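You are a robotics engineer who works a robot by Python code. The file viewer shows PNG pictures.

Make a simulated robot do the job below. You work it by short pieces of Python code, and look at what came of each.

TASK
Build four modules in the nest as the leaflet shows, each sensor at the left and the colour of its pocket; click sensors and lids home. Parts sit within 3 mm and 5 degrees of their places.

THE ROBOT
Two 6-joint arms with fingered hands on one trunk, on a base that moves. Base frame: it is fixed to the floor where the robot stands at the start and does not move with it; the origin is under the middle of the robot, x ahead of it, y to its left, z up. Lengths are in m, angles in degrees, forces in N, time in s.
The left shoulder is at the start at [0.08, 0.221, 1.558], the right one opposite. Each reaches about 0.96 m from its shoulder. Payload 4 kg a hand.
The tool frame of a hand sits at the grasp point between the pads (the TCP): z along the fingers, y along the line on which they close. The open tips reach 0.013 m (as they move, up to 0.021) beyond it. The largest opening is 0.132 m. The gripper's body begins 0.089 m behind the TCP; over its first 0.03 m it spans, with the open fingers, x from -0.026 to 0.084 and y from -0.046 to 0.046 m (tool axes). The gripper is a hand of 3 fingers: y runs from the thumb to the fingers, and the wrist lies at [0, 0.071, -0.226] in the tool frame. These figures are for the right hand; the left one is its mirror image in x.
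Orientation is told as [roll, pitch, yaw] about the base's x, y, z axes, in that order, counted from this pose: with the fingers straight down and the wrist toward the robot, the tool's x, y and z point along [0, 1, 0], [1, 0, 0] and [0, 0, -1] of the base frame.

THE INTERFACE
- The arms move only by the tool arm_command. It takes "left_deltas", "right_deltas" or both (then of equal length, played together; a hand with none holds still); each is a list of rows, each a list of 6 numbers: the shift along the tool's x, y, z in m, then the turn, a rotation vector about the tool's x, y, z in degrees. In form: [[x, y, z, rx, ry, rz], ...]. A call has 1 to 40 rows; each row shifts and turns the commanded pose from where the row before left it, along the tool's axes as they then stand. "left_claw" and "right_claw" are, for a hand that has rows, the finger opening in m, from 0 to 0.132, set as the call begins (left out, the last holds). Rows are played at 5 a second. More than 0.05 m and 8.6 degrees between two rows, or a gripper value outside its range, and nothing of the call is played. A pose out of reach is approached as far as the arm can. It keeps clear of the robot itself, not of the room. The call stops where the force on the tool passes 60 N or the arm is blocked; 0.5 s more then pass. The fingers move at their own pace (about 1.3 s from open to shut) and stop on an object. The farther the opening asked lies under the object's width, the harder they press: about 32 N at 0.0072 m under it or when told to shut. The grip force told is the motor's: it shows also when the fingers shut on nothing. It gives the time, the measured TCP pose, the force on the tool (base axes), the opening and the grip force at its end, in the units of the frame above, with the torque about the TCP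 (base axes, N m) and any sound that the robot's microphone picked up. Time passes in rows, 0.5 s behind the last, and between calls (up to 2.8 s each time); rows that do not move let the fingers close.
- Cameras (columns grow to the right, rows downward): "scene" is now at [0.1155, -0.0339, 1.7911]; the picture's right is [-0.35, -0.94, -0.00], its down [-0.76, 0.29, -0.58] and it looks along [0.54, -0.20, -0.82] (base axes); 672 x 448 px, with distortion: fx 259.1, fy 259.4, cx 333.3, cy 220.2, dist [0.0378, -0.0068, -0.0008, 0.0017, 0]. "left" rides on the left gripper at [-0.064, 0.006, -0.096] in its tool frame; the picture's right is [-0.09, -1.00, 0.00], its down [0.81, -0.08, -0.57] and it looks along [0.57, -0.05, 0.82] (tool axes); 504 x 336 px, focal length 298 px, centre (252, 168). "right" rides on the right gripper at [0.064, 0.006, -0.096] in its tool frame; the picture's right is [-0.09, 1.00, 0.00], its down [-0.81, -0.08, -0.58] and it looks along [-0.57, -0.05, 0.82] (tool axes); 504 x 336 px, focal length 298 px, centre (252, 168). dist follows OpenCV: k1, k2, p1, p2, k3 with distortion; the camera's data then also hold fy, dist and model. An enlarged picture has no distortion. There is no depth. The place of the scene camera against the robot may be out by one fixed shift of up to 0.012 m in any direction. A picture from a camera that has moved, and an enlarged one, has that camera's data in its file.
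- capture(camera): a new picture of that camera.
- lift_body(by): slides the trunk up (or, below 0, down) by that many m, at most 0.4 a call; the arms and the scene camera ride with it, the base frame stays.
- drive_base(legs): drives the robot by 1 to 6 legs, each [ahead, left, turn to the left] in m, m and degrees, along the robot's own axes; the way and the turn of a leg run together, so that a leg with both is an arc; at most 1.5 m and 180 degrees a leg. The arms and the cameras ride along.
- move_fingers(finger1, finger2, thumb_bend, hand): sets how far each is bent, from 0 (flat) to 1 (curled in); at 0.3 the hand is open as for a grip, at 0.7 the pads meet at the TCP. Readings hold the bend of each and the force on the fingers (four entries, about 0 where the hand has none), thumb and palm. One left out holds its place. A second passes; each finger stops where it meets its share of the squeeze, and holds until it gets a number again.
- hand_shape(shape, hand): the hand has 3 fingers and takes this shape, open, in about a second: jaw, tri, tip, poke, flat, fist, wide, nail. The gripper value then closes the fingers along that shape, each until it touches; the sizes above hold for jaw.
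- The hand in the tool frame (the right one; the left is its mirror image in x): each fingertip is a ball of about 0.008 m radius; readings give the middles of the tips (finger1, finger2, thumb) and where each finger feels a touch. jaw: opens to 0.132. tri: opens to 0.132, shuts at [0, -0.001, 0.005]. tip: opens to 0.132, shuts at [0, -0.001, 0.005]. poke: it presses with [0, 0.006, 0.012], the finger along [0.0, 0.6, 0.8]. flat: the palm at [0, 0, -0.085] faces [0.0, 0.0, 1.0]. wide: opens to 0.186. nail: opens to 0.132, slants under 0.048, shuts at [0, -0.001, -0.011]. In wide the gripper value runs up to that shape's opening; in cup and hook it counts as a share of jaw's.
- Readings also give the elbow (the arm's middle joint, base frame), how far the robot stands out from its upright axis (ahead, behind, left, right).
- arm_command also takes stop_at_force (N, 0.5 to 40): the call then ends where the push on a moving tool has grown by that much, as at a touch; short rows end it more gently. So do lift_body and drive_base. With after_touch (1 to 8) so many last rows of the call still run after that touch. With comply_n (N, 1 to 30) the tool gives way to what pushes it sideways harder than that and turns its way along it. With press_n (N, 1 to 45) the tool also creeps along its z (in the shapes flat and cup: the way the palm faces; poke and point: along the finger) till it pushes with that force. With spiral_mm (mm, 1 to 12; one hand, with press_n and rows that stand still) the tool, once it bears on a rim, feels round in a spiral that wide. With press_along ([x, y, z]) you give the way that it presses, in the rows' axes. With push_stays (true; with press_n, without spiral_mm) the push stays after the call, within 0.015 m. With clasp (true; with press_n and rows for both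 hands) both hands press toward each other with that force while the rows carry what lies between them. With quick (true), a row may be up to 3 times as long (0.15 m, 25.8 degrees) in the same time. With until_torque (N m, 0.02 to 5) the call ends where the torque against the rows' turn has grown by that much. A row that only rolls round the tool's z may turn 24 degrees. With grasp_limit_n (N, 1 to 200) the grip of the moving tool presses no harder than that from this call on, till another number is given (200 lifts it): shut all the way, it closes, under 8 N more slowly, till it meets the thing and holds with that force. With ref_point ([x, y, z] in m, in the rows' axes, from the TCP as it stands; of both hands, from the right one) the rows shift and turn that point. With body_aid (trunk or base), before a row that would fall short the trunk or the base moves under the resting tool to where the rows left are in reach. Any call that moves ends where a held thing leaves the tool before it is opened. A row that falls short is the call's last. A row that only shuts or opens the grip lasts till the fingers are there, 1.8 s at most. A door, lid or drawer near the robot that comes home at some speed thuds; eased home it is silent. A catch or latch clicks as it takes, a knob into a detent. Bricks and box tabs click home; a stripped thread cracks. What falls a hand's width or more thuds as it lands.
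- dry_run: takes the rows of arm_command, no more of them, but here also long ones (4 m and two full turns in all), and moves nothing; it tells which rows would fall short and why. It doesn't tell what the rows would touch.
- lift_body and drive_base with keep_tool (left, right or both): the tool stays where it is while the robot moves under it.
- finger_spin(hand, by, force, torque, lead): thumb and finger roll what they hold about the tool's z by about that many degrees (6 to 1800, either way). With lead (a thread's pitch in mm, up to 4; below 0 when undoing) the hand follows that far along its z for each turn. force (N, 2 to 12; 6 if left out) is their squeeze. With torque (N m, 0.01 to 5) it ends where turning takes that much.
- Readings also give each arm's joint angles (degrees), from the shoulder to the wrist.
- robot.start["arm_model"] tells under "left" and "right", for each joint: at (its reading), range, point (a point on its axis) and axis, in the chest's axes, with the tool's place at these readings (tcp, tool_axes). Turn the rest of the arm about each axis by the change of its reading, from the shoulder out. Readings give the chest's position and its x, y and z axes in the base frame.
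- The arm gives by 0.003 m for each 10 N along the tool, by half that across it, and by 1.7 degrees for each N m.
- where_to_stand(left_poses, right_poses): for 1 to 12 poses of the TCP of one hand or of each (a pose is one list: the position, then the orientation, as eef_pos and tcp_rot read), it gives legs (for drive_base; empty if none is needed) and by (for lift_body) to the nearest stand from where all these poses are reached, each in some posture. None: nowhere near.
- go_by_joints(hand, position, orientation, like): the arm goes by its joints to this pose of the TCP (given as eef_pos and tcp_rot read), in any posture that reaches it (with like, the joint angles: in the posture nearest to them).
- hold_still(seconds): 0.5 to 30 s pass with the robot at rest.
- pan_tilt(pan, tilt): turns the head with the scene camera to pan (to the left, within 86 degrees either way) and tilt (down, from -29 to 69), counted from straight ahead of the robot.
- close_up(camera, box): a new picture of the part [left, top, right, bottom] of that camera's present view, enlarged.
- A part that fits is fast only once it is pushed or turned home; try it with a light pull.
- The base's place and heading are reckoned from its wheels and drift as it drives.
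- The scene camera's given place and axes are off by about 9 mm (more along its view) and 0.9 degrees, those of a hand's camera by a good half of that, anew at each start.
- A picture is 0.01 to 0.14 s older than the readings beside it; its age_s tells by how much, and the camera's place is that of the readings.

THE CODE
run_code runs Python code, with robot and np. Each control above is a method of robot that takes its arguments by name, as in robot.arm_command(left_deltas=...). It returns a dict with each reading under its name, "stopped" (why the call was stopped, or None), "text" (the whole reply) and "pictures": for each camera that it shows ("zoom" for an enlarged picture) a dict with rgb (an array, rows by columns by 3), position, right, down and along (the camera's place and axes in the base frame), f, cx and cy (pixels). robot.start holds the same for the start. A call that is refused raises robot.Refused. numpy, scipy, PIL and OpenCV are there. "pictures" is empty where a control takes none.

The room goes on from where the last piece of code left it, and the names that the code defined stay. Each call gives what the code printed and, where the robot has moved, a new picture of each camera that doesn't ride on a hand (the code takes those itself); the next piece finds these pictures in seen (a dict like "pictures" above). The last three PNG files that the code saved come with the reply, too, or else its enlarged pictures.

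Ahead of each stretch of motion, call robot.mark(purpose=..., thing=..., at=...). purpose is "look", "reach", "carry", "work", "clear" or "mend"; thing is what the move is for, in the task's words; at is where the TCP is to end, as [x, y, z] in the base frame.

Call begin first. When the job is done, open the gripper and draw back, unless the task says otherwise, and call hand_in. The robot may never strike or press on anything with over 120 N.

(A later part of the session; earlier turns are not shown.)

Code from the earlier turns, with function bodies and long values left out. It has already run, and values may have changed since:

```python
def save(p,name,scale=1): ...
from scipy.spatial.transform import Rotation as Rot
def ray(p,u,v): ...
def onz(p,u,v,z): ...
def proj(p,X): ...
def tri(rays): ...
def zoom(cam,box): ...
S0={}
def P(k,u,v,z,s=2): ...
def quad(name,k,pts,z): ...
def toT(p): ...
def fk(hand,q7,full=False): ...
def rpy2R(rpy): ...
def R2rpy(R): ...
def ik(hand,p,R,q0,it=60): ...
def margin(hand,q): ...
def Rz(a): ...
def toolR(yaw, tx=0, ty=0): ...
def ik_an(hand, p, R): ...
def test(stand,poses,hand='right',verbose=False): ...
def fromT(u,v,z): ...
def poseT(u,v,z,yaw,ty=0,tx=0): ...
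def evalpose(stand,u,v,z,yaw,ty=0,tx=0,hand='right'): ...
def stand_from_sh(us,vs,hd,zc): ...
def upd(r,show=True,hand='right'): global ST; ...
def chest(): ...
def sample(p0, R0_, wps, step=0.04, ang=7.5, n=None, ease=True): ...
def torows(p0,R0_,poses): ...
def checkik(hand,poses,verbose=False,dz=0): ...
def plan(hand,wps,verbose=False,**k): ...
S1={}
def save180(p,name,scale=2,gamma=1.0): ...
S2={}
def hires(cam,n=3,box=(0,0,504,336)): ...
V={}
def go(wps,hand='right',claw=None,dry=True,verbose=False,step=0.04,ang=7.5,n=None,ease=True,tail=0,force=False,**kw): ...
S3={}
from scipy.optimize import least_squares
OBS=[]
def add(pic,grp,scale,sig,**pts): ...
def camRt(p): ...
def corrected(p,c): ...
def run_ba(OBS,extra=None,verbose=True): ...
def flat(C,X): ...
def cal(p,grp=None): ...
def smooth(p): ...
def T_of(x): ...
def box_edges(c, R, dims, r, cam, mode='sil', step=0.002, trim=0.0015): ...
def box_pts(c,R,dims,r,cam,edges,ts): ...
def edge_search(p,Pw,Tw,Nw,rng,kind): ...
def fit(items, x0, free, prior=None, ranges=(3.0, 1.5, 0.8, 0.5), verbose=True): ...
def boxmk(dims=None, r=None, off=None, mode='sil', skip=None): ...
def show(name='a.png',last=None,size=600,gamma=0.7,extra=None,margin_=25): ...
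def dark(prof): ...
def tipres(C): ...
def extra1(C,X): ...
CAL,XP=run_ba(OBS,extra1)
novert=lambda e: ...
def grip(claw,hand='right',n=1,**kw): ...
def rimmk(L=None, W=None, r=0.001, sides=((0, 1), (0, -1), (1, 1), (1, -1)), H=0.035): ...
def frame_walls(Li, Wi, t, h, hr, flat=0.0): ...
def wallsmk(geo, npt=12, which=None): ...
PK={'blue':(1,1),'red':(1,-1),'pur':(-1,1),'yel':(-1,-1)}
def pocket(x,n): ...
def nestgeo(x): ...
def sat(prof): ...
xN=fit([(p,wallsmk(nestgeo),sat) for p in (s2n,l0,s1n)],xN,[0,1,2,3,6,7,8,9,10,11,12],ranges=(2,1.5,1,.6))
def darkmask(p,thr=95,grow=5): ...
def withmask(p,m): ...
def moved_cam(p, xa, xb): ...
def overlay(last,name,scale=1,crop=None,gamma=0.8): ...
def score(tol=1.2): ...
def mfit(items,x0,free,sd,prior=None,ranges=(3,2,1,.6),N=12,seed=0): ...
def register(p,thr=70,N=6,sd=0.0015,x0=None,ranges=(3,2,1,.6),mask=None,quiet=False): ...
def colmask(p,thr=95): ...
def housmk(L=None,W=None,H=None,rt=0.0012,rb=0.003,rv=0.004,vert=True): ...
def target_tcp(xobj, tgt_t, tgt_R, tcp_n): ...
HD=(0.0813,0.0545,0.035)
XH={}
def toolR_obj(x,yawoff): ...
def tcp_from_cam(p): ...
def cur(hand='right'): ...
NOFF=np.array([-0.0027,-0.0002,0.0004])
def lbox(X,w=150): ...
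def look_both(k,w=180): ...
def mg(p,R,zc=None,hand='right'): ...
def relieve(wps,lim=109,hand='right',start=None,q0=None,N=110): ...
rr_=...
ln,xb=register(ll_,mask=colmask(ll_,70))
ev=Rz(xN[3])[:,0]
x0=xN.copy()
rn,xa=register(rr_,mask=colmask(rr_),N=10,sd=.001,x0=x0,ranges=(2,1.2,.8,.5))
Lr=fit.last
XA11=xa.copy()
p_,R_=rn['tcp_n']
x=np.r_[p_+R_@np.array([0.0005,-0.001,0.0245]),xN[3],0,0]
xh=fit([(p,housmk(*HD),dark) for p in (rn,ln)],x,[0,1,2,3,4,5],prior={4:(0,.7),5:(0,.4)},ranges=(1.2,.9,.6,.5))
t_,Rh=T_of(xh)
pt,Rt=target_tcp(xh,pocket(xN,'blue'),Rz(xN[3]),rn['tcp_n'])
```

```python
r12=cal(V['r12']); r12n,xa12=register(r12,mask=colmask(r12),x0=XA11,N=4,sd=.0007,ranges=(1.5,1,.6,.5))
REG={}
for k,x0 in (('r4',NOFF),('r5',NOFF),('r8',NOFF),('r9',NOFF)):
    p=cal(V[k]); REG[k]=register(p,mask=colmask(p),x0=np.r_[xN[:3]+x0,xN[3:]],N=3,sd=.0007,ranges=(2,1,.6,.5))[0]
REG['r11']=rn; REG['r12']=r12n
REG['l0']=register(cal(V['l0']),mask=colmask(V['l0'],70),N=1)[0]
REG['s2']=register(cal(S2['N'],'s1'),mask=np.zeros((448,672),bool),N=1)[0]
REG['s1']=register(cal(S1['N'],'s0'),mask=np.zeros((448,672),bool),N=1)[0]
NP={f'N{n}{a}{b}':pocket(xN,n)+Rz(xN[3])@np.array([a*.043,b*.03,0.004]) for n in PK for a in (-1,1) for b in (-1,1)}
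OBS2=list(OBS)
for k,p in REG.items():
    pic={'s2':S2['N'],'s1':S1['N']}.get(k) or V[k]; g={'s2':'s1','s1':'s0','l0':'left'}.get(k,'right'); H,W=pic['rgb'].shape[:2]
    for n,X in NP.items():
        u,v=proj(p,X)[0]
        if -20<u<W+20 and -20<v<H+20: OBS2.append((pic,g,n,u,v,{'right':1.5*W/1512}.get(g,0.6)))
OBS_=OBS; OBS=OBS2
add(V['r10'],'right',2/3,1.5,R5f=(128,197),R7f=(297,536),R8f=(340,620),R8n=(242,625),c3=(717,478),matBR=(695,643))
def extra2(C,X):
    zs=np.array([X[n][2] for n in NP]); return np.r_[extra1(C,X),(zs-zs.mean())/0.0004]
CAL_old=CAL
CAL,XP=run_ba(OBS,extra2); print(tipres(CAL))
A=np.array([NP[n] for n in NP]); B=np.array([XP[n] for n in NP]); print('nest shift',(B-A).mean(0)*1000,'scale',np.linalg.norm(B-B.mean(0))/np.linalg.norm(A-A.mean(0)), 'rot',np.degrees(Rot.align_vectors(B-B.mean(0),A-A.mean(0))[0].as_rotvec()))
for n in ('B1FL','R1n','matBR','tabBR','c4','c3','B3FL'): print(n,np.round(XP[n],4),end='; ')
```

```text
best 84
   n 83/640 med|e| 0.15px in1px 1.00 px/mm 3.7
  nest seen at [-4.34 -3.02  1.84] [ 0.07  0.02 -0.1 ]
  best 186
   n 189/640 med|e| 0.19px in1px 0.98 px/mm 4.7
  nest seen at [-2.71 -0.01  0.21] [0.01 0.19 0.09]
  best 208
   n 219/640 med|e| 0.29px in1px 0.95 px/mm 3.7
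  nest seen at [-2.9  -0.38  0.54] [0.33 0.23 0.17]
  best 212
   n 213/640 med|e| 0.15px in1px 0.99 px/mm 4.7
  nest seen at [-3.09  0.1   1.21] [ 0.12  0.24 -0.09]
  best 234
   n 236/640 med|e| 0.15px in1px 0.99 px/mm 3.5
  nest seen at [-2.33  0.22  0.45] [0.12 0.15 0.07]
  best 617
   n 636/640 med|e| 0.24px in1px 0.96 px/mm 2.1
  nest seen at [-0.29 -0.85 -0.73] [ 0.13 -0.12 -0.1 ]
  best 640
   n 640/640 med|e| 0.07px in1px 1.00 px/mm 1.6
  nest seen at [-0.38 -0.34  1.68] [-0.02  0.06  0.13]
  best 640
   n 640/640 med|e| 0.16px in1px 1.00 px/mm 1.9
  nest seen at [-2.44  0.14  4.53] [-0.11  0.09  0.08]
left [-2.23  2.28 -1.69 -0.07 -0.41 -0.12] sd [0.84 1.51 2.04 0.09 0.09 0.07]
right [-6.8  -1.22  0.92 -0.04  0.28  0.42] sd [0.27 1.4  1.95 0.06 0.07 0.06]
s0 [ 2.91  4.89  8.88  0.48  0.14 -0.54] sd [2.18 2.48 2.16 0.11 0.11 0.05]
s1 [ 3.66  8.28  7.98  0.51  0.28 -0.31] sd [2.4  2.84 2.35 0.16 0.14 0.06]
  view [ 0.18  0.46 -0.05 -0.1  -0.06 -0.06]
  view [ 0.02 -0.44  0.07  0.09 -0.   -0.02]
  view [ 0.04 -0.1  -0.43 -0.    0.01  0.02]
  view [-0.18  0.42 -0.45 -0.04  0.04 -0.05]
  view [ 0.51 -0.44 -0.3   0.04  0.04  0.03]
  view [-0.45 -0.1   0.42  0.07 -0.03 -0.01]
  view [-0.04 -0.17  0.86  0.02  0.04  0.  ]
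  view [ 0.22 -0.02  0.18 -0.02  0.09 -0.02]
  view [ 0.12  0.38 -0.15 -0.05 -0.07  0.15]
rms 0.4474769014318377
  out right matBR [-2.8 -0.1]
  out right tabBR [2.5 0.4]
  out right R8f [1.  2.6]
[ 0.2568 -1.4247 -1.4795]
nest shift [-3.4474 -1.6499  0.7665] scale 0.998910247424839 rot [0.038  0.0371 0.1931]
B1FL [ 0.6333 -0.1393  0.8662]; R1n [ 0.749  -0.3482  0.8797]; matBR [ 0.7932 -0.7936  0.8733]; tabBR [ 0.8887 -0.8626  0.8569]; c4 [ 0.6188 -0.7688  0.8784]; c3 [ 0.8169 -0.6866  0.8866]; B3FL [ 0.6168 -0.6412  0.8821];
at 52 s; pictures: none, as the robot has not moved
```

```python
xN[:3]+=(B-A).mean(0); xN[3]+=0.19; ev=Rz(xN[3])[:,0]; eu=-Rz(xN[3])[:,1]; print(xN)
r0=cal(V['r0']); s3b=cal(S3['B'],'s1'); s0b=cal(S0['B'],'s0'); s0a=cal(S0['A'],'s0'); r6=cal(V['r6'])
def vplane(p,uv):
    o,d=ray(p,*uv); n=np.array([d[1],-d[0]]); n/=np.linalg.norm(n); return n,n@o[:2]
Ls=[vplane(r0,(471,922)),vplane(r0,(447,1005)),vplane(s3b,(1112/2,92/2)),vplane(s3b,(1160/2,0)),vplane(cal(S0['W3'],'s0'),(344,0)),vplane(cal(S0['W3'],'s0'),(159,446))]
WC=np.linalg.lstsq(np.array([l[0] for l in Ls]),np.array([l[1] for l in Ls]),rcond=None)[0]; print('wall corner',WC,[round((l[0]@WC-l[1])*1000,1) for l in Ls],[np.round(np.degrees(np.arctan2(l[0][0],-l[0][1])),1) for l in Ls])
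ZT=0.8655
tc=onz(r0,472,915,ZT); print('table corner',tc,onz(s3b,550,58.5,ZT))
be=[onz(r6,0,88,ZT),onz(r6,800,680,ZT),onz(r0,775,872,ZT),onz(s3b,0,179,ZT),onz(s3b,350,102,ZT)]
print('u of back edge',[round(b@eu,4) for b in be],'corner u,v',tc@eu,tc@ev,'wall u,v',WC@eu[:2],WC@ev[:2])
re=[onz(r0,0,355,ZT),onz(r0,130,520,ZT),onz(r0,400,800,ZT),onz(s3b,1270/2,450/2,ZT)]; print('v of right edge',[round(b@ev,4) for b in re],'c4',XP['c4']@ev)
x=XH['H4'].copy(); x[4:6]=0
x=mfit([(p,housmk(*HD),dark) for p in (s3b,s0b,r0)],x,[0,1,2,3],{0:.001,1:.001,2:.001},N=5); print(x,x[:3]@eu,x[:3]@ev); XH['H4']=x
```

```text
[ 0.7032  0.0015  0.879  74.5845  0.      0.      0.1241  0.1041  0.0831  0.0562  0.004   0.006   0.008 ]
wall corner [ 0.9001 -0.8809] [np.float64(0.7), np.float64(-0.0), np.float64(0.1), np.float64(-0.2), np.float64(-1.1), np.float64(0.5)] [np.float64(-49.6), np.float64(-49.7), np.float64(-59.3), np.float64(-59.3), np.float64(-47.1), np.float64(-47.1)]
table corner [ 0.8768 -0.8529  0.8655] [ 0.8844 -0.8547  0.8655]
u of back edge [np.float64(1.0806), np.float64(1.0798), np.float64(1.0785), np.float64(1.0805), np.float64(1.0803)] corner u,v 1.0719929295222153 -0.5891790972599457 wall u,v 1.1019147978253256 -0.6099127787996178
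v of right edge [np.float64(-0.59), np.float64(-0.5926), np.float64(-0.5797), np.float64(-0.5889)] c4 -0.5766471482129417
  best 388
   n 132/132 med|e| 0.19px in1px 1.00 px/mm 1.5
   n 132/132 med|e| 0.39px in1px 0.92 px/mm 1.5
   n 132/132 med|e| 0.42px in1px 0.80 px/mm 2.4
[ 0.8835 -0.7494  0.8637 77.2151  0.      0.    ] 1.050887506178291 -0.487554763947709
at 52 s; pictures: none, as the robot has not moved
```

```python
p0,R_=cur(); x=XH['H4']; R=toolR(x[3],0,-22); c=np.r_[x[:2],ZT+0.023]-R[:,2]*0.005
hov=c-R[:,2]*0.06
wps=[(p0+[0,0,0.045],toolR(-15.6)),(np.array([0.70,-0.12,0.965]),toolR(10,0,-5)),(np.array([0.78,-0.48,0.97]),toolR(58,0,-16)),(hov,R)]
w2=relieve(wps,lim=110); rows=plan('right',w2,step=0.045,ang=8); t=robot.dry_run(right_deltas=rows)['text']; print(t, mg(c,R))
if 'fall short' not in t:
    robot.mark(purpose='clear',thing='housing 3',at=[float(p0[0]),float(p0[1]),0.948])
    grip(0.08)
    robot.mark(purpose='reach',thing='housing 4',at=[float(a) for a in c])
    go(w2,claw=0.10,step=0.045,ang=8)
    V['r13']=hires('right',3); save(V['r13'],'a.png')
```

```text
relief max 28.5 end 0.0
right rows 23 ik ((np.float64(6.7), 5, 7), array([  52.,   23.,    0.,   61.,  -29.,  -48., -104.]))
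every row is in reach
right fingertips at the last pose, as now bent (base frame): [[0.859, -0.711, 0.937], [0.88, -0.716, 0.946], [0.855, -0.778, 0.942]] 33(j3,el35)
t 53.3 stopped None | pos [0.6689, 0.0708, 0.9011] rot [-0.4, -1.6, -15.4] F [-0.3, -0.7, -0.4] open 0.0795 grip 0.1 q [-44.8, 9.2, 0.0, 76.3, 34.8, -102.0, 67.1]
  extra {'left_mean force': [0.11, -0.01, -0.22], 'right_mean force': [-0.23, -0.23, 0.2], "right joints allow a turn about the tool's z of": [100.0, -30.0]}
  tips [[0.0121, 0.048, 0.0042], [-0.012, 0.0477, 0.0048], [0.0001, -0.0492, 0.0042]] ff [0.1, 0.1, 0.0, 0.0, 0.0, 0.0]
right rows 23 ik (np.float64(6.7), 5, 7) [  52.   23.    0.   61.  -29.  -48. -104.]
t 59.2 stopped None | pos [0.8605, -0.7458, 0.9463] rot [-21.9, -0.2, 77.2] F [-0.8, -0.5, -0.1] open 0.1007 grip 0.2 q [52.2, 22.8, 0.0, 61.7, -29.0, -48.0, -104.5]
  extra {"right joints allow a turn about the tool's z of": [90.0, -40.0]}
  err mm [-0.1 -1.4 -1.7] deg [0.14 0.11 0.05]
at 59 s; pictures: scene, a.png
```

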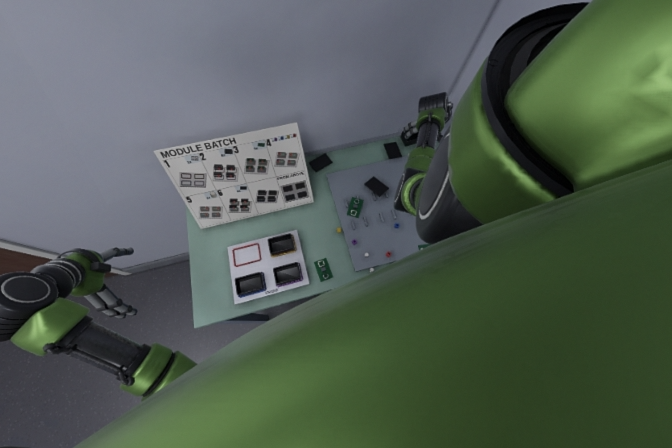

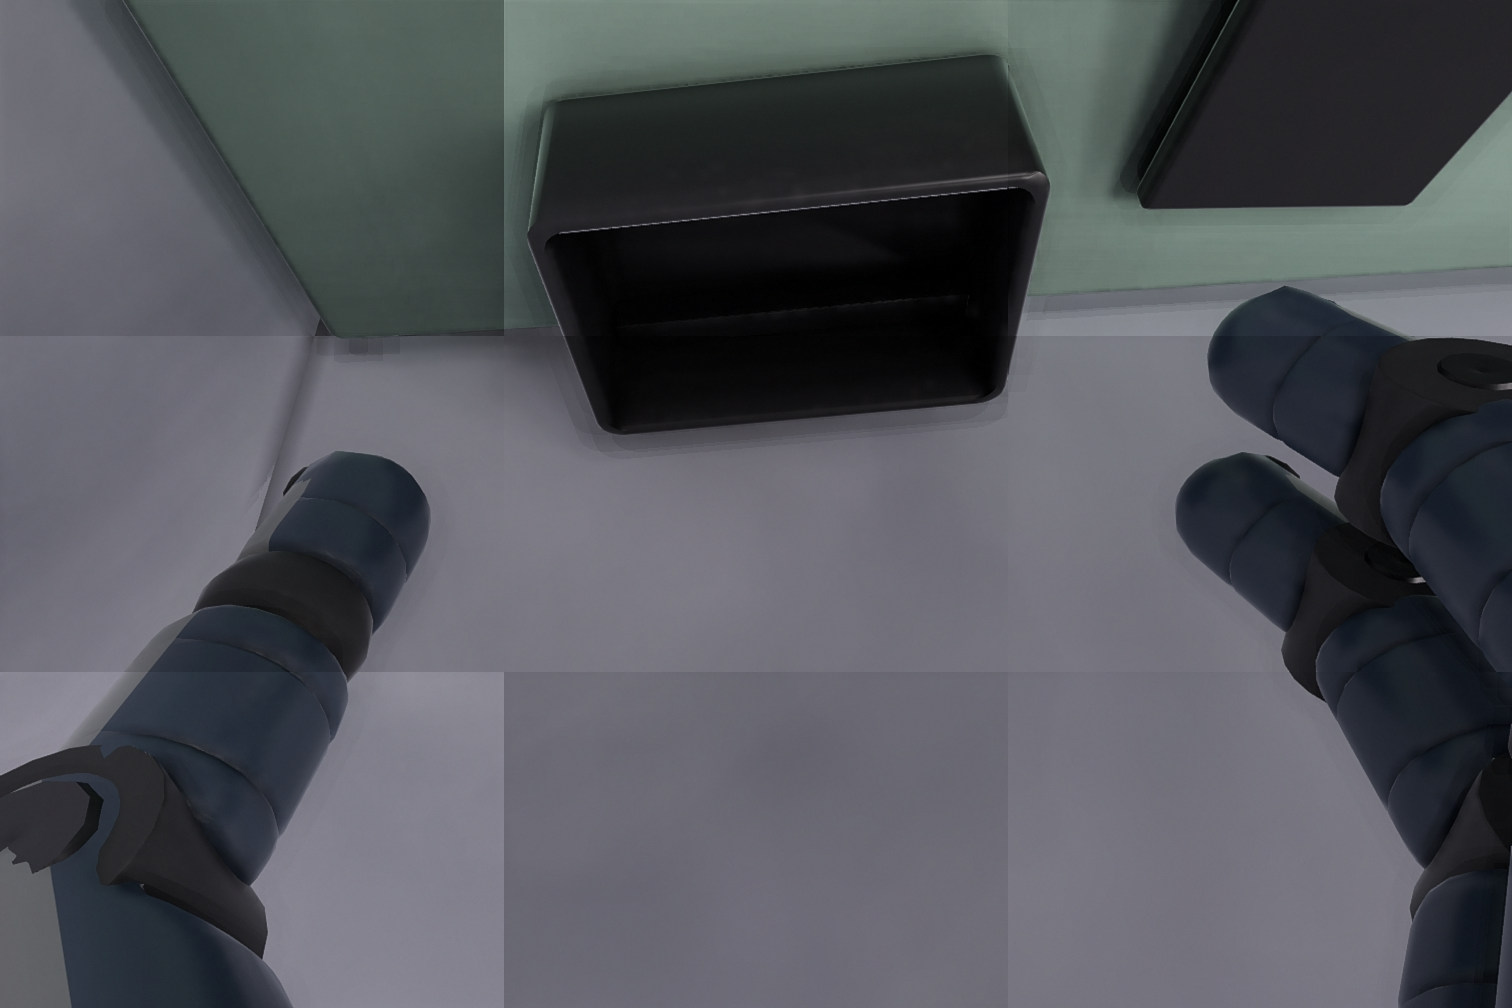

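```python
r13=cal(V['r13'])
x=mfit([(r13,housmk(*HD,vert=False),dark)],XH['H4'],[0,1,2,3],{0:.001,1:.001,2:.001},N=6); print(x); show('a.png',size=450); XH['H4']=x
print('L3 right edge v',onz(r13,1143,207,0.873)@ev, 'H4 v',x[:3]@ev)
if np.linalg.norm(x[:2]-c[:2])<0.006:
    R=toolR(x[3],0,-22); c=np.r_[x[:2],x[2]+0.023]-R[:,2]*0.005+R[:,1]*0.0005
    go([(c,R)],step=0.025)
    grip(0.068,grasp_limit_n=15)
    V['r14']=hires('right',2); save(V['r14'],'b.png',0.8)
```

```text
best 78
   n 108/108 med|e| 0.27px in1px 0.72 px/mm 5.6
[ 0.8804 -0.7493  0.8635 77.1833  0.      0.    ]
L3 right edge v -0.4194368984865838 H4 v -0.4882973839961936
right rows 5 ik (np.float64(35.0), 3, 4) [ 51.  32.   0.  37. -40. -36. -89.]
t 60.6 stopped None | pos [0.8796, -0.7465, 0.8909] rot [-22.2, -0.1, 77.2] F [-0.2, -0.6, 0.6] open 0.1007 grip 0.0 q [50.8, 30.6, 0.0, 39.3, -39.1, -36.3, -90.3]
  extra {"right joints allow a turn about the tool's z of": [30.0, -30.0]}
  err mm [ 1.4  1.9 -0.2] deg [-0.04 -0.25  0.09]
t 61.9 stopped None | pos [0.8796, -0.7464, 0.8906] rot [-22.2, -0.1, 77.2] F [-0.4, 1.1, -0.3] open 0.0768 grip 14.8 q [50.8, 30.6, 0.0, 39.2, -39.1, -36.3, -90.3]
  extra {'left_mean force': [0.02, 0.18, -0.1], 'right_mean force': [0.0, -0.21, -0.05], 'right_touch': [[0.0122, 0.0405, 0.0048], [-0.0123, 0.0411, 0.0056], [0.0009, -0.041, 0.004]], "right joints allow a turn about the tool's z of": [30.0, -30.0]}
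  tips [[0.0118, 0.0474, 0.0038], [-0.0121, 0.0465, 0.0052], [-0.0002, -0.0475, 0.0042]] ff [7.9, 7.4, 0.1, 0.1, 15.1, 0.0]
at 62 s; pictures: scene, a.png, b.png
```

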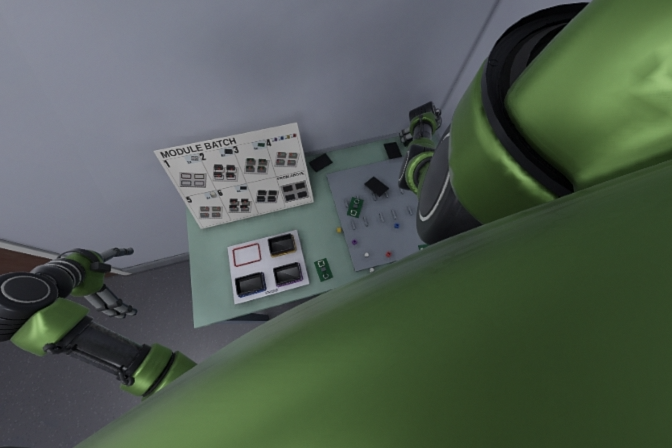

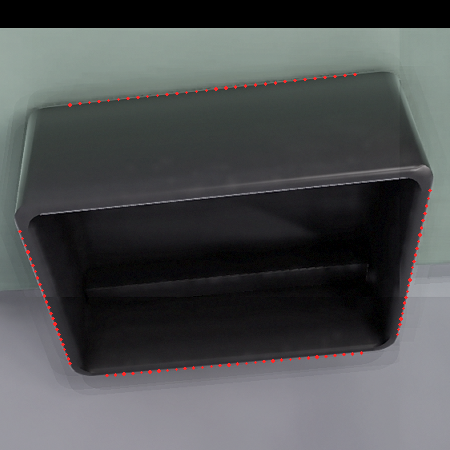

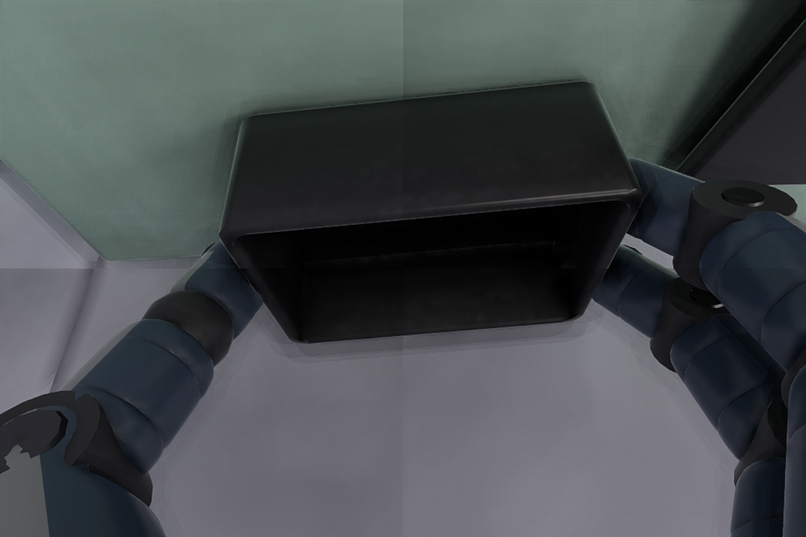

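```python
pk=pocket(xN,'red')
robot.mark(purpose='carry',thing='housing 4 to the red pocket',at=[float(pk[0]),float(pk[1]),0.907])
p0,R_=cur(); r14=cal(V['r14'])
xh=fit([(r14,housmk(*HD,vert=False),dark)],XH['H4'],[0,1,2,3,4,5],prior={4:(0,.7),5:(0,.7)},ranges=(2,1.2,.8,.5)); print(xh)
t_,Rh=T_of(xh); INH=(R_.T@(t_-p0),R_.T@Rh); print(INH[0])
r=upd(robot.lift_body(by=0.027)); print(r['chest position'],r['trunk travel left (down, up)'])
p0,R_=cur(); Rt=Rz(xN[3])@INH[1].T; pt=pk-Rt@INH[0]; print(pt,R2rpy(Rt),mg(pt,Rt),mg(pt+[0,0,.018],Rt))
Rm=toolR(75,0,-22)
wps=[(p0+[-0.03,0.02,0.025],R_),(np.array([0.77,-0.45,0.965]),Rm),(np.array([0.745,-0.14,0.97]),Rm),(pt+[-0.003,-0.012,0.05],Rt),(pt+[0,0,0.018],Rt)]
w2=relieve(wps,lim=111); rows=plan('right',w2,step=0.045,ang=8); t=robot.dry_run(right_deltas=rows)['text']; print(t)
```

```text
n 103/108 med|e| 0.20px in1px 0.91 px/mm 5.3
[ 0.8808 -0.7468  0.8625 76.8753  0.5644  0.5926]
[ 0.01   -0.0003  0.0264]
t 63.0 stopped None | pos [0.8803, -0.7479, 0.9179] rot [-22.2, 0.0, 77.2] F [-0.5, 0.1, -0.4] open 0.0767 grip 15.2 q [50.8, 30.6, 0.0, 39.2, -39.2, -36.2, -90.2]
  extra {'right_touch': [[0.0124, 0.041, 0.005], [-0.0122, 0.0405, 0.0049], [0.0003, -0.0409, 0.0042]]}
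[0.3518, -0.0601, 1.5858] [-0.838, 0.002]
[0.7688 0.0478 0.9072] [-22.8099  -0.6253  74.9899] 8(j5,el54) 4(j5,el59)
  relief max 12.0 end 0.0
right rows 22 ik ((np.float64(3.9), 5, 20), array([ -53.,   19.,    0.,   59.,  -30., -111.,  -11.]))
every row is in reach
right fingertips at the last pose, as now bent (base frame): [[0.77, 0.096, 0.915], [0.791, 0.09, 0.925], [0.756, 0.002, 0.92]]
at 63 s; pictures: scene
```

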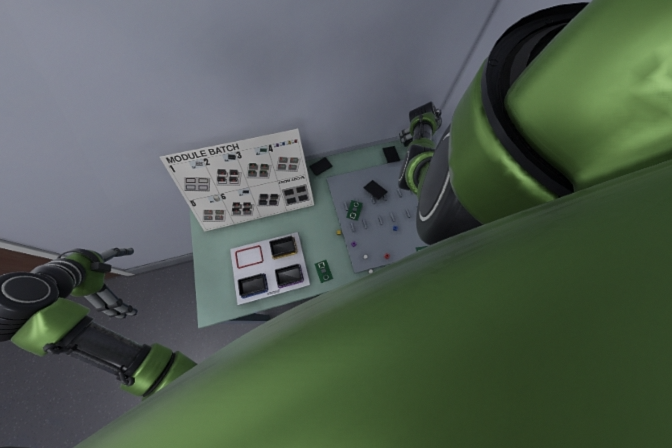

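```python
r=go(w2,step=0.045,ang=8)
rr_,ll_=look_both('15'); save(V['r15'],'a.png',0.7); save(V['l15'],'b.png',0.7)
```

```text
right rows 22 ik (np.float64(3.9), 5, 20) [ -53.   19.    0.   59.  -30. -111.  -11.]
t 68.6 stopped None | pos [0.7665, 0.0479, 0.9248] rot [-23.1, -0.7, 75.0] F [0.6, 0.1, -0.7] open 0.076 grip 15.1 q [-54.0, 18.4, 0.0, 59.7, -30.3, -111.3, -10.7]
  extra {'right_touch': [[0.0118, 0.0412, 0.0054], [-0.0123, 0.0419, 0.0046], [0.0001, -0.0412, 0.0035]], "right joints allow a turn about the tool's z of": [190.0, -160.0]}
  err mm [-1.6 -0.1  0.3] deg [-0.05 -0.27 -0.05]
at 69 s; pictures: scene, a.png, b.png
```

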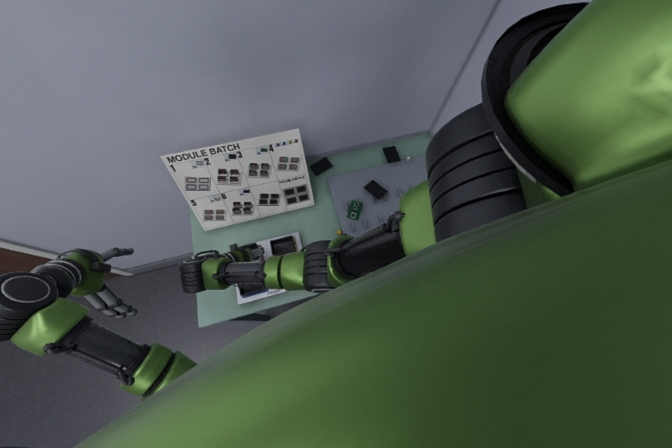

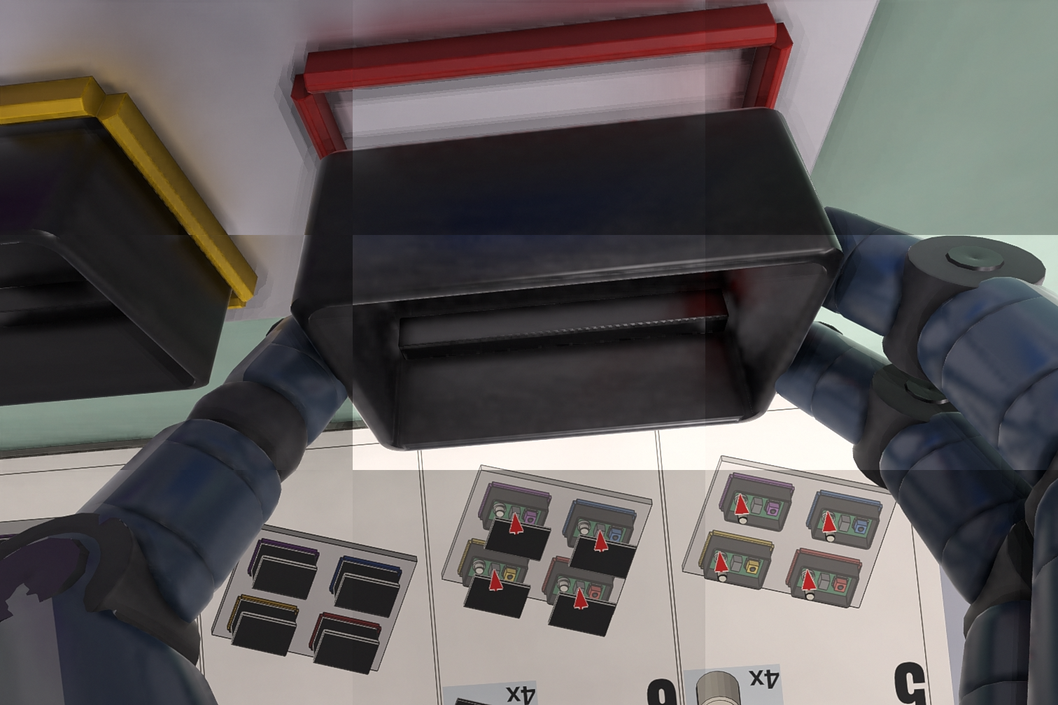

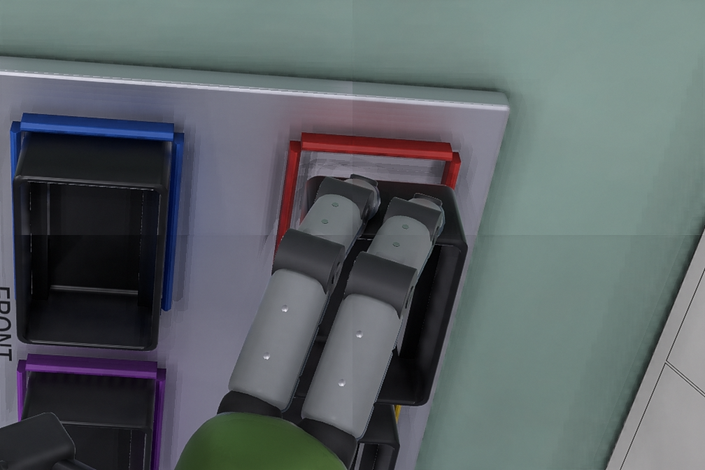

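```python
rn,xa=register(rr_,mask=colmask(rr_),N=8,sd=.001,ranges=(2,1.2,.8,.5)); Lr=fit.last; ln,xb=register(ll_,mask=colmask(ll_,70))
p_,R_=rn['tcp_n']; Rh=R_@INH[1]; x=np.r_[p_+R_@INH[0],xN[3],0,0]
xh=mfit([(p,housmk(*HD),dark) for p in (rn,ln)],x,[0,1,2,3,4,5],{0:.001,1:.001,2:.001},prior={4:(0,1),5:(0,1)},N=8,ranges=(1.5,1,.6,.5)); print(xh); show('a.png',size=600)
t_,Rh=T_of(xh); print('in tool',R_.T@(t_-p_),'to pocket mm',(pocket(xN,'red')-t_)*1000)
overlay(Lr,'b.png',0.6)
```

```text
best 57
   n 70/640 med|e| 0.54px in1px 0.71 px/mm 8.9
  nest seen at [ 2.06  1.9  -1.3 ] [ 0.19 -0.02  0.5 ]
  best 154
   n 158/640 med|e| 0.11px in1px 0.97 px/mm 3.4
  nest seen at [-0.7  -0.04 -3.22] [ 0.09  0.01 -1.77]
  best 101
   n 116/132 med|e| 0.25px in1px 0.82 px/mm 8.2
   n 6/132 med|e| 0.98px in1px 0.50 px/mm 3.8
[ 0.7668  0.0452  0.899  74.3136 -0.3967 -0.4113]
in tool [ 0.0097 -0.0001  0.0267] to pocket mm [  3.0889   2.3057 -19.9687]
at 69 s; pictures: a.png, b.png
```

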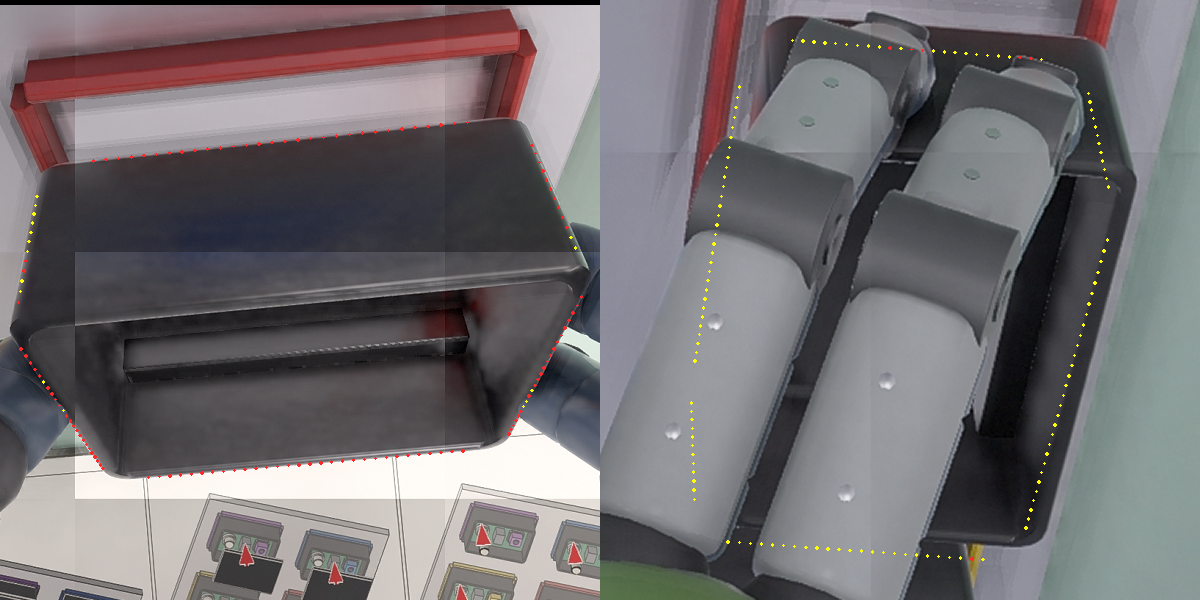

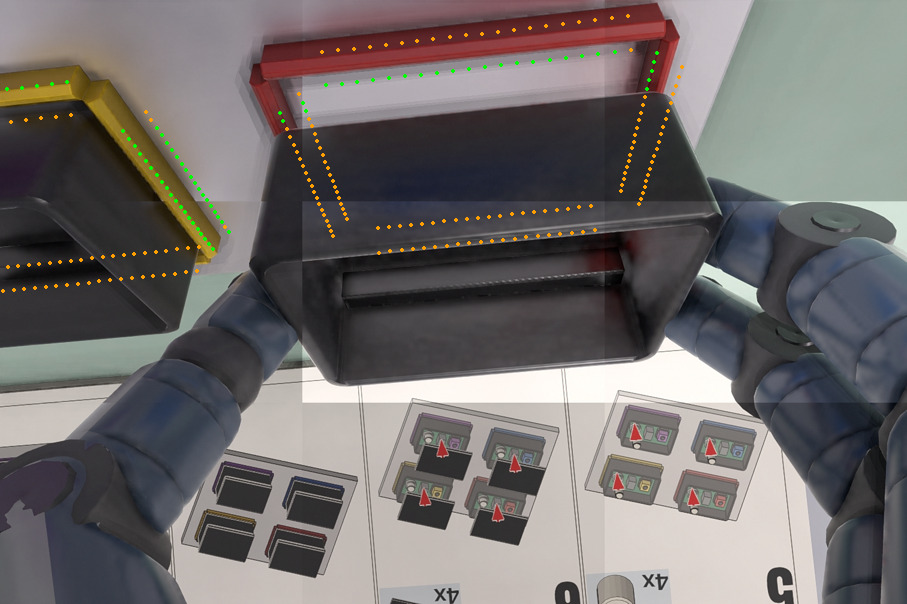

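```python
def sat(prof): return 150*(prof.max(-1)-prof.min(-1))/(prof.max(-1)+15)
def fit(items,x0,free,prior=None,ranges=(3.,1.5,.8,.5),verbose=True):
    x=np.array(x0,float); free=list(free); sc_=np.array([1e-3 if (i<3 or i>=6) else 1 for i in range(len(x))])
    for rg in ranges:
        data=[]
        for p,mk,kind in items:
            fn=mk(x,np.asarray(p['position'])); Pw,Tw,Nw=fn(x)
            pxmm=p['f']/np.median((Pw-p['position'])@p['along'])/1000
            m,n,ok=edge_search(p,Pw,Tw,Nw,max(3,round(rg*pxmm*2)/2),kind); data.append((p,fn,m,n,ok,pxmm))
        def res(xx): return np.concatenate([(((proj(p,fn(xx)[0])-m)*n).sum(1))[ok] for p,fn,m,n,ok,_ in data])
        cs=np.concatenate([np.full(ok.sum(),max(0.7,0.3*rg*pxmm)) for p,fn,m,n,ok,pxmm in data])
        for it in range(4):
            r=res(x); J=[]
            for i in free:
                xx=x.copy(); xx[i]+=0.01*sc_[i]; J.append((res(xx)-r)/0.01)
            J=np.array(J).T.reshape(len(r),len(free)); dx=np.zeros(len(free))
            for k in range(6):
                w=1/(1+((r+J@dx)/cs)**2)/(cs*3)**2
                H=J.T@(J*w[:,None])+1e-4*np.eye(len(free)); g=J.T@(w*r)
                for j,i in enumerate(free):
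                    if prior and i in prior: mu,sd=prior[i]; H[j,j]+=(sc_[i]/sd)**2; g[j]+=(x[i]-mu)*sc_[i]/sd**2
                dx=-np.linalg.solve(H,g)
            x[free]+=dx*sc_[free]
            if np.abs(dx).max()<0.02: break
    fit.last=[(p,fn(x)[0],m,ok) for p,fn,m,n,ok,_ in data]; fit.sd=np.sqrt(np.diag(np.linalg.inv(H)))
    if verbose:
        for p,fn,m,n,ok,pxmm in data:
            e=(((proj(p,fn(x)[0])-m)*n).sum(1))[ok]
            if len(e): print(f'   n {ok.sum()}/{len(ok)} med|e| {np.median(np.abs(e)):.2f}px in1px {(np.abs(e)<1).mean():.2f} px/mm {pxmm:.1f}')
        print('   sd',np.round(fit.sd,2))
    return x
def register(p,N=6,sd=0.0012,x0=None,ranges=(3,2,1,.6),mask=None):
    xx=xN.copy() if x0 is None else x0
    q=withmask(p,colmask(p) if mask is None else mask)
    xa=mfit([(q,wallsmk(nestgeo,20),sat)],xx,[0,1,2,3,4,5],{0:sd,1:sd,2:sd},prior={4:(0,.2),5:(0,.2),0:(xx[0],.002),1:(xx[1],.002),2:(xx[2],.0015),3:(xx[3],.25)},ranges=ranges,N=N)
    print('  nest seen at',np.round((xa[:3]-xN[:3])*1000,2),np.round(xa[3:6]-xN[3:6],2))
    return moved_cam(p,xa,xN),xa
rn,xa=register(rr_,N=8); Lr=fit.last; ln,xb=register(ll_,mask=colmask(ll_,70)); Ll=fit.last
p_,R_=rn['tcp_n']; x=np.r_[p_+R_@INH[0],xN[3],0,0]
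xh=mfit([(p,housmk(*HD),dark) for p in (rn,ln)],x,[0,1,2,3,4,5],{0:.001,1:.001,2:.001},prior={4:(0,1),5:(0,1)},N=8,ranges=(1.5,1,.6,.5)); print(xh); show('a.png',size=500)
t_,Rh=T_of(xh); print('in tool',R_.T@(t_-p_),'to pocket mm',(pocket(xN,'red')-t_)*1000)
overlay(Lr,'b.png',0.7,crop=(0,0,1300,500))
```

```text
best 41
   n 55/640 med|e| 0.61px in1px 0.69 px/mm 9.2
   sd [0.3  0.3  0.33 0.21 0.2  0.19]
  nest seen at [-2.15 -0.05 -0.61] [-0.01 -0.01  0.  ]
  best 147
   n 167/640 med|e| 0.18px in1px 0.88 px/mm 3.4
   sd [0.13 0.41 0.51 0.07 0.13 0.14]
  nest seen at [-0.84 -0.36 -0.34] [ 0.07  0.06 -0.05]
  best 147
   n 125/132 med|e| 0.79px in1px 0.56 px/mm 8.3
   n 78/132 med|e| 0.15px in1px 0.91 px/mm 3.8
   sd [0.14 0.09 0.1  0.2  0.28 0.24]
[ 0.7705  0.0477  0.8979 74.7576 -0.5529 -0.0802]
in tool [ 0.0101 -0.0001  0.0264] to pocket mm [ -0.6265  -0.1648 -18.9138]
at 69 s; pictures: a.png, b.png
```

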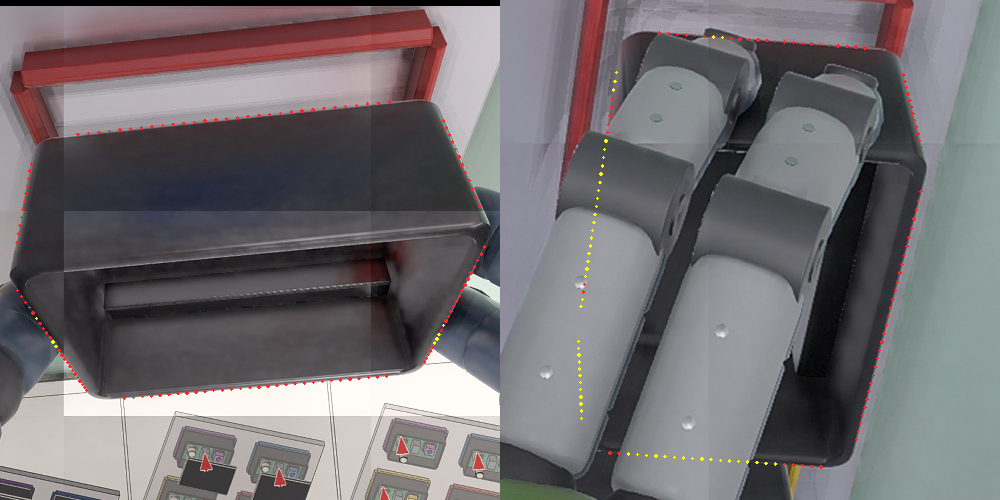

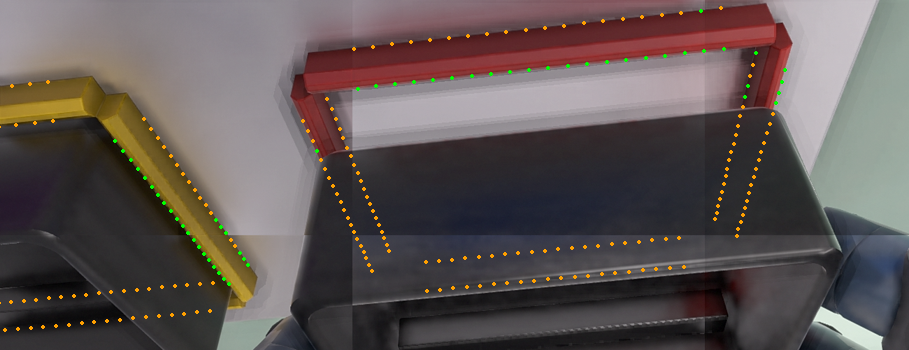

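```python
pt,Rt=target_tcp(xh,pocket(xN,'red'),Rz(xN[3]),rn['tcp_n']); print(pt,R2rpy(Rt))
go([(pt+[0,0,0.012],Rt),(pt+[0,0,-0.004],Rt)],step=0.005,ease=False,stop_at_force=5)
V['r16']=hires('right',2); save(V['r16'],'a.png',0.8)
V['l16']=hires('left',1,lbox(cur()[0]+[0,0.01,-0.01],150)); save(V['l16'],'b.png',1.5)
print(cur()[0]-pt)
```

```text
[0.7669 0.0475 0.9066] [-22.5349  -0.5664  74.7674]
right rows 5 ik (np.float64(4.4), 5, 0) [ -53.   20.    0.   54.  -29. -107.   -9.]
t 70.5 stopped stopped in row 5 (right hand): the force on the tool changed by as much as was asked; the commanded pose now lies on the row's line, as far along as the tool got | pos [0.7674, 0.0471, 0.9057] rot [-22.4, -0.6, 74.9] F [0.8, 0.3, 0.0] open 0.076 grip 15.5 q [-53.7, 19.9, 0.0, 54.0, -29.2, -107.7, -8.9]
  extra {'right_touch': [[0.0119, 0.0406, 0.0052], [-0.012, 0.0413, 0.0044], [0.0002, -0.0402, 0.0039]], "right joints allow a turn about the tool's z of": [190.0, -160.0], 'stopped in row 5 (right hand)': "the force on the tool changed by as much as was asked; the commanded pose now lies on the row's line, as far along as the tool got"}
  err mm [0.4 0.6 4.2] deg [0.13 0.01 0.15]
[0.0004 0.0006 0.0002]
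at 70 s; pictures: scene, a.png, b.png
```

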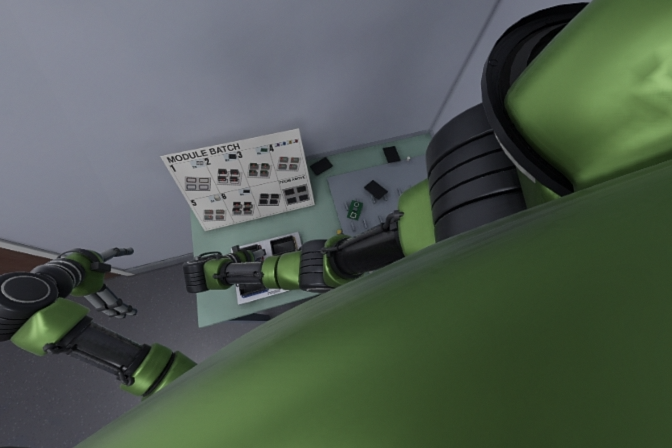

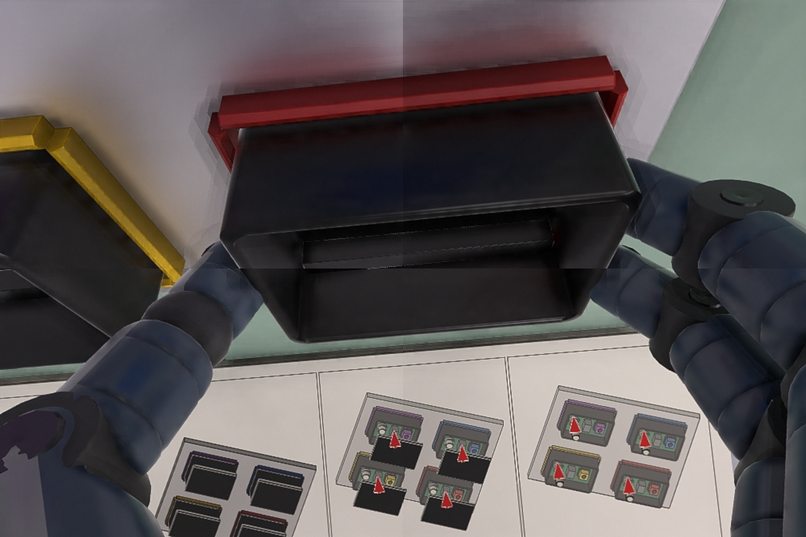

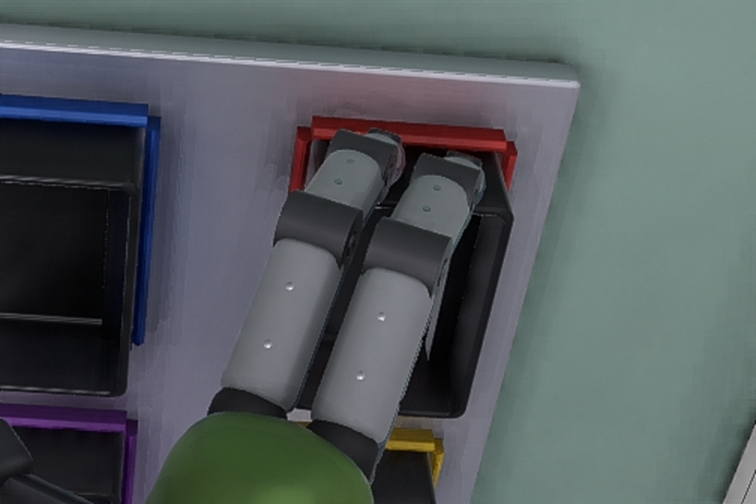

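```python
def green(prof): return 150*(prof[...,1]-0.5*(prof[...,0]+prof[...,2]))/(prof[...,1]+15)
def white(prof): return prof[...,0]
def notgreen(prof): return -green(prof)
def circ(c,R,rad,n=36):
    a=np.linspace(0,2*np.pi,n,endpoint=False); N=np.stack([np.cos(a),np.sin(a),0*a],1)@R.T; T=np.stack([-np.sin(a),np.cos(a),0*a],1)@R.T
    return c+rad*N,T,N
# board frame: origin at the middle of the top face, x toward the socket
BG=np.array([.0735,.0465,.0016, .012,.014,.016, .022,.0148,.0026,.0036,.0049, -.022,.0088,.0066,.005])
# 6 L,7 W,8 t, 9 chip x,10 chip y,11 chip h, 12 socket x,13 inner,14 wall t,15 shoulder,16 ridge, 17 ring x,18 ro,19 ri,20 ring h
def G(x): return x[6:] if len(x)>6 else BG
def platemk():
    def geo(x): g=G(x); t,R=T_of(x); return t-R[:,2]*g[2]/2,R,g[:3],0.0001
    def mk(x,cam):
        c,R,D,r=geo(x); E=[e for e in box_edges(c,R,D,r,cam) if e[0]!=2]; ts=[np.linspace(-.92,.92,26) for e in E]
        return lambda x: box_pts(*geo(x),cam,E,ts)
    return mk
def chipmk():
    def geo(x): g=G(x); t,R=T_of(x); return t+R[:,2]*g[5]/2,R,g[3:6],0.001
    def mk(x,cam):
        c,R,D,r=geo(x); E=box_edges(c,R,D,r,cam); ts=[np.linspace(-.8,.8,7) for e in E]
        return lambda x: box_pts(*geo(x),cam,E,ts)
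    return mk
def sockgeo(x): g=G(x); t,R=T_of(x); return [(t+R[:,0]*g[6],R,frame_walls(g[7],g[7],g[8],g[9],g[10]))]
def ringmk():
    def mk(x,cam):
        def fn(x):
            g=G(x); t,R=T_of(x); c=t+R@np.array([g[11],0,g[14]]); a=circ(c,R,g[12],24); b=circ(c,R,g[13],24)
            return np.vstack([a[0],b[0]]),np.vstack([a[1],b[1]]),np.vstack([a[2],-b[2]])
        return fn
    return mk
def boarditems(p,parts='pcsr'):
    d={'p':(p,platemk(),green),'c':(p,chipmk(),notgreen),'s':(p,wallsmk(sockgeo,7),white),'r':(p,ringmk(),white)}
    return [d[k] for k in parts]
for k in ('RB4','RB3','R'): S1[k]['cam']='right'
r0=cal(V['r0']); rb3=cal(S1['RB3']); rb4=cal(S1['RB4']); s0d=cal(S0['D'],'s0')
c3_=(XP['B3FL']+XP['B3FR'])/2-eu*0.0232
x=np.r_[c3_,74.5,0,0,BG]
x=fit(boarditems(r0,'p')+boarditems(s0d,'p'),x,[0,1,2,3,6,7],ranges=(3,2,1,.6)); print(x[:9])
x=fit(boarditems(r0)+boarditems(s0d,'p'),x,list(range(0,4))+[6,7]+list(range(9,21)),prior={i:(x[i],.001) for i in range(9,21)},ranges=(1.5,1,.7,.5)); print(x[:6],x[6:]*1000); show('a.png',last=fit.last[:4],size=800)
xB3=x.copy()
```

```text
n 71/104 med|e| 0.16px in1px 0.99 px/mm 4.4
   n 104/104 med|e| 0.19px in1px 0.83 px/mm 1.7
   sd [0.08 0.24 0.35 0.2  0.3  0.16]
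[ 0.5849 -0.671   0.8817 74.5819  0.      0.      0.0722  0.0461  0.0016]
   n 93/104 med|e| 0.20px in1px 0.98 px/mm 4.4
   n 22/42 med|e| 0.81px in1px 0.59 px/mm 4.5
   n 56/56 med|e| 0.17px in1px 0.89 px/mm 4.5
   n 48/48 med|e| 0.15px in1px 1.00 px/mm 4.4
   n 104/104 med|e| 0.56px in1px 0.57 px/mm 1.7
   sd [0.06 0.23 0.34 0.12 0.2  0.15 0.45 0.31 0.8  0.18 0.21 0.17 0.49 1.   0.57 0.11 0.1  0.75]
[ 0.5847 -0.6714  0.8819 74.4947  0.      0.    ] [ 73.1071  46.0877   1.6     11.5386  15.6065  16.4008  22.0019  14.9602   2.4657   3.0376   4.9    -22.8922   9.0677   6.883    5.426 ]
at 70 s; pictures: a.png
```

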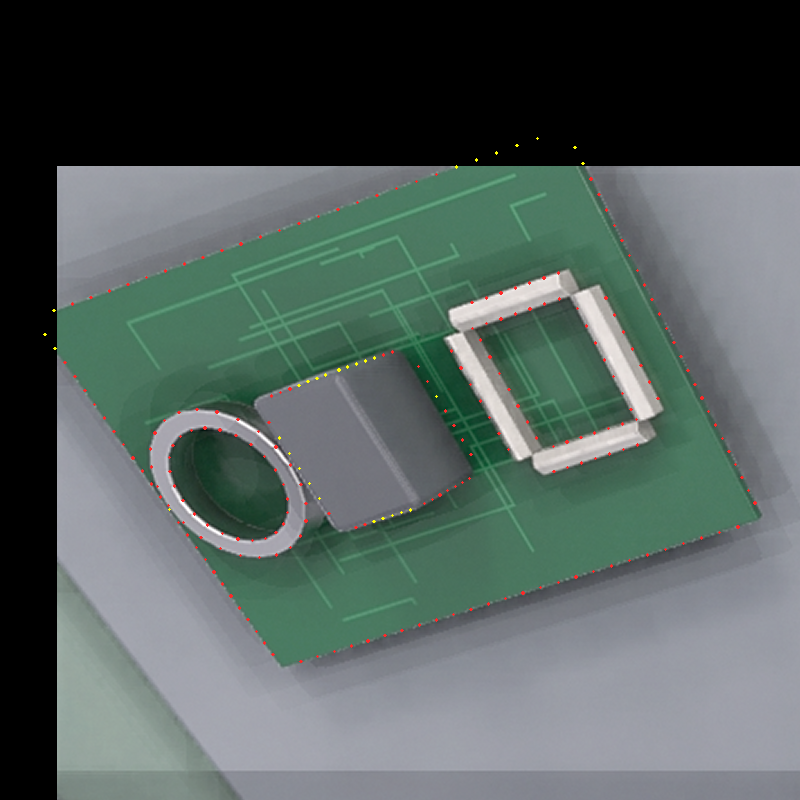

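```python
def subview(mk,k):
    # pose k is stored behind the shape, its angles in thousandths
    def sub(x): e=x[21+6*k:27+6*k]; return np.r_[e[:3],e[3:]*1000,x[6:21]]
    def mk2(x,cam):
        f=mk(sub(x),cam); return lambda x:f(sub(x))
    return mk2
def pnp(p,X,uv,x0,prior=None):
    def res(y):
        t,R=T_of(np.r_[y[:3]/1000,y[3:]]); r=(proj(p,np.asarray(X)@R.T+t)-np.asarray(uv)).ravel()
        return np.r_[r,[(y[i]/(1000 if i<3 else 1)-mu)/sd for i,(mu,sd) in (prior or {}).items()]]
    s=least_squares(res,np.r_[np.array(x0[:3])*1000,x0[3:6]]); print('   pnp rms',np.sqrt(np.mean(s.fun[:2*len(uv)]**2)).round(2)); return np.r_[s.x[:3]/1000,s.x[3:]]
BC=np.array([[1,-1,0],[-1,-1,0],[-1,1,0],[1,1,0]])*np.array([.0365,.023,0])  # far-left, far-right, near-right, near-left when the socket is left
un=lambda pts:[(504-u/2,336-v/2) for u,v in pts]
xa_=pnp(rb3,BC,un([(118,203),(735,88),(855,290),(204,419)]),xB3); xb_=pnp(rb4,BC,un([(141,185),(865,73),(890,406),(100,534)]),[.46,-.51,.873,66,0,0]); print(xa_,xb_)
X=np.r_[xB3,xa_[:3],xa_[3:]/1000,xb_[:3],xb_[3:]/1000]
items=boarditems(r0)+[(p,subview(mk,0),kd) for p,mk,kd in boarditems(rb3)]+[(p,subview(mk,1),kd) for p,mk,kd in boarditems(rb4)]
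X=fit(items,X,[0,1,2,3,4,5]+list(range(7,33)),prior={i:(X[i],.001) for i in range(7,21)},ranges=(1.5,1,.7,.5,.4),verbose=False); print(X[6:21]*1000,np.round(fit.sd[6:20],2)); show('a.png',last=fit.last[4:],size=700)
```

```text
pnp rms 0.15
   pnp rms 0.42
[ 0.5802 -0.6716  0.8821 74.1764 -0.2222  0.0494] [ 0.4573 -0.5109  0.874  66.9484  0.0232 -0.2879]
[ 73.1071  45.9821   2.1569  10.2856  16.2283  15.5767  22.2677  14.9535   2.5155   2.95     4.2009 -23.1611   9.1468   6.9365   4.8953] [0.24 0.18 0.23 0.19 0.49 0.08 0.15 0.12 0.22 0.15 0.09 0.07 0.07 0.12]
at 70 s; pictures: a.png
```

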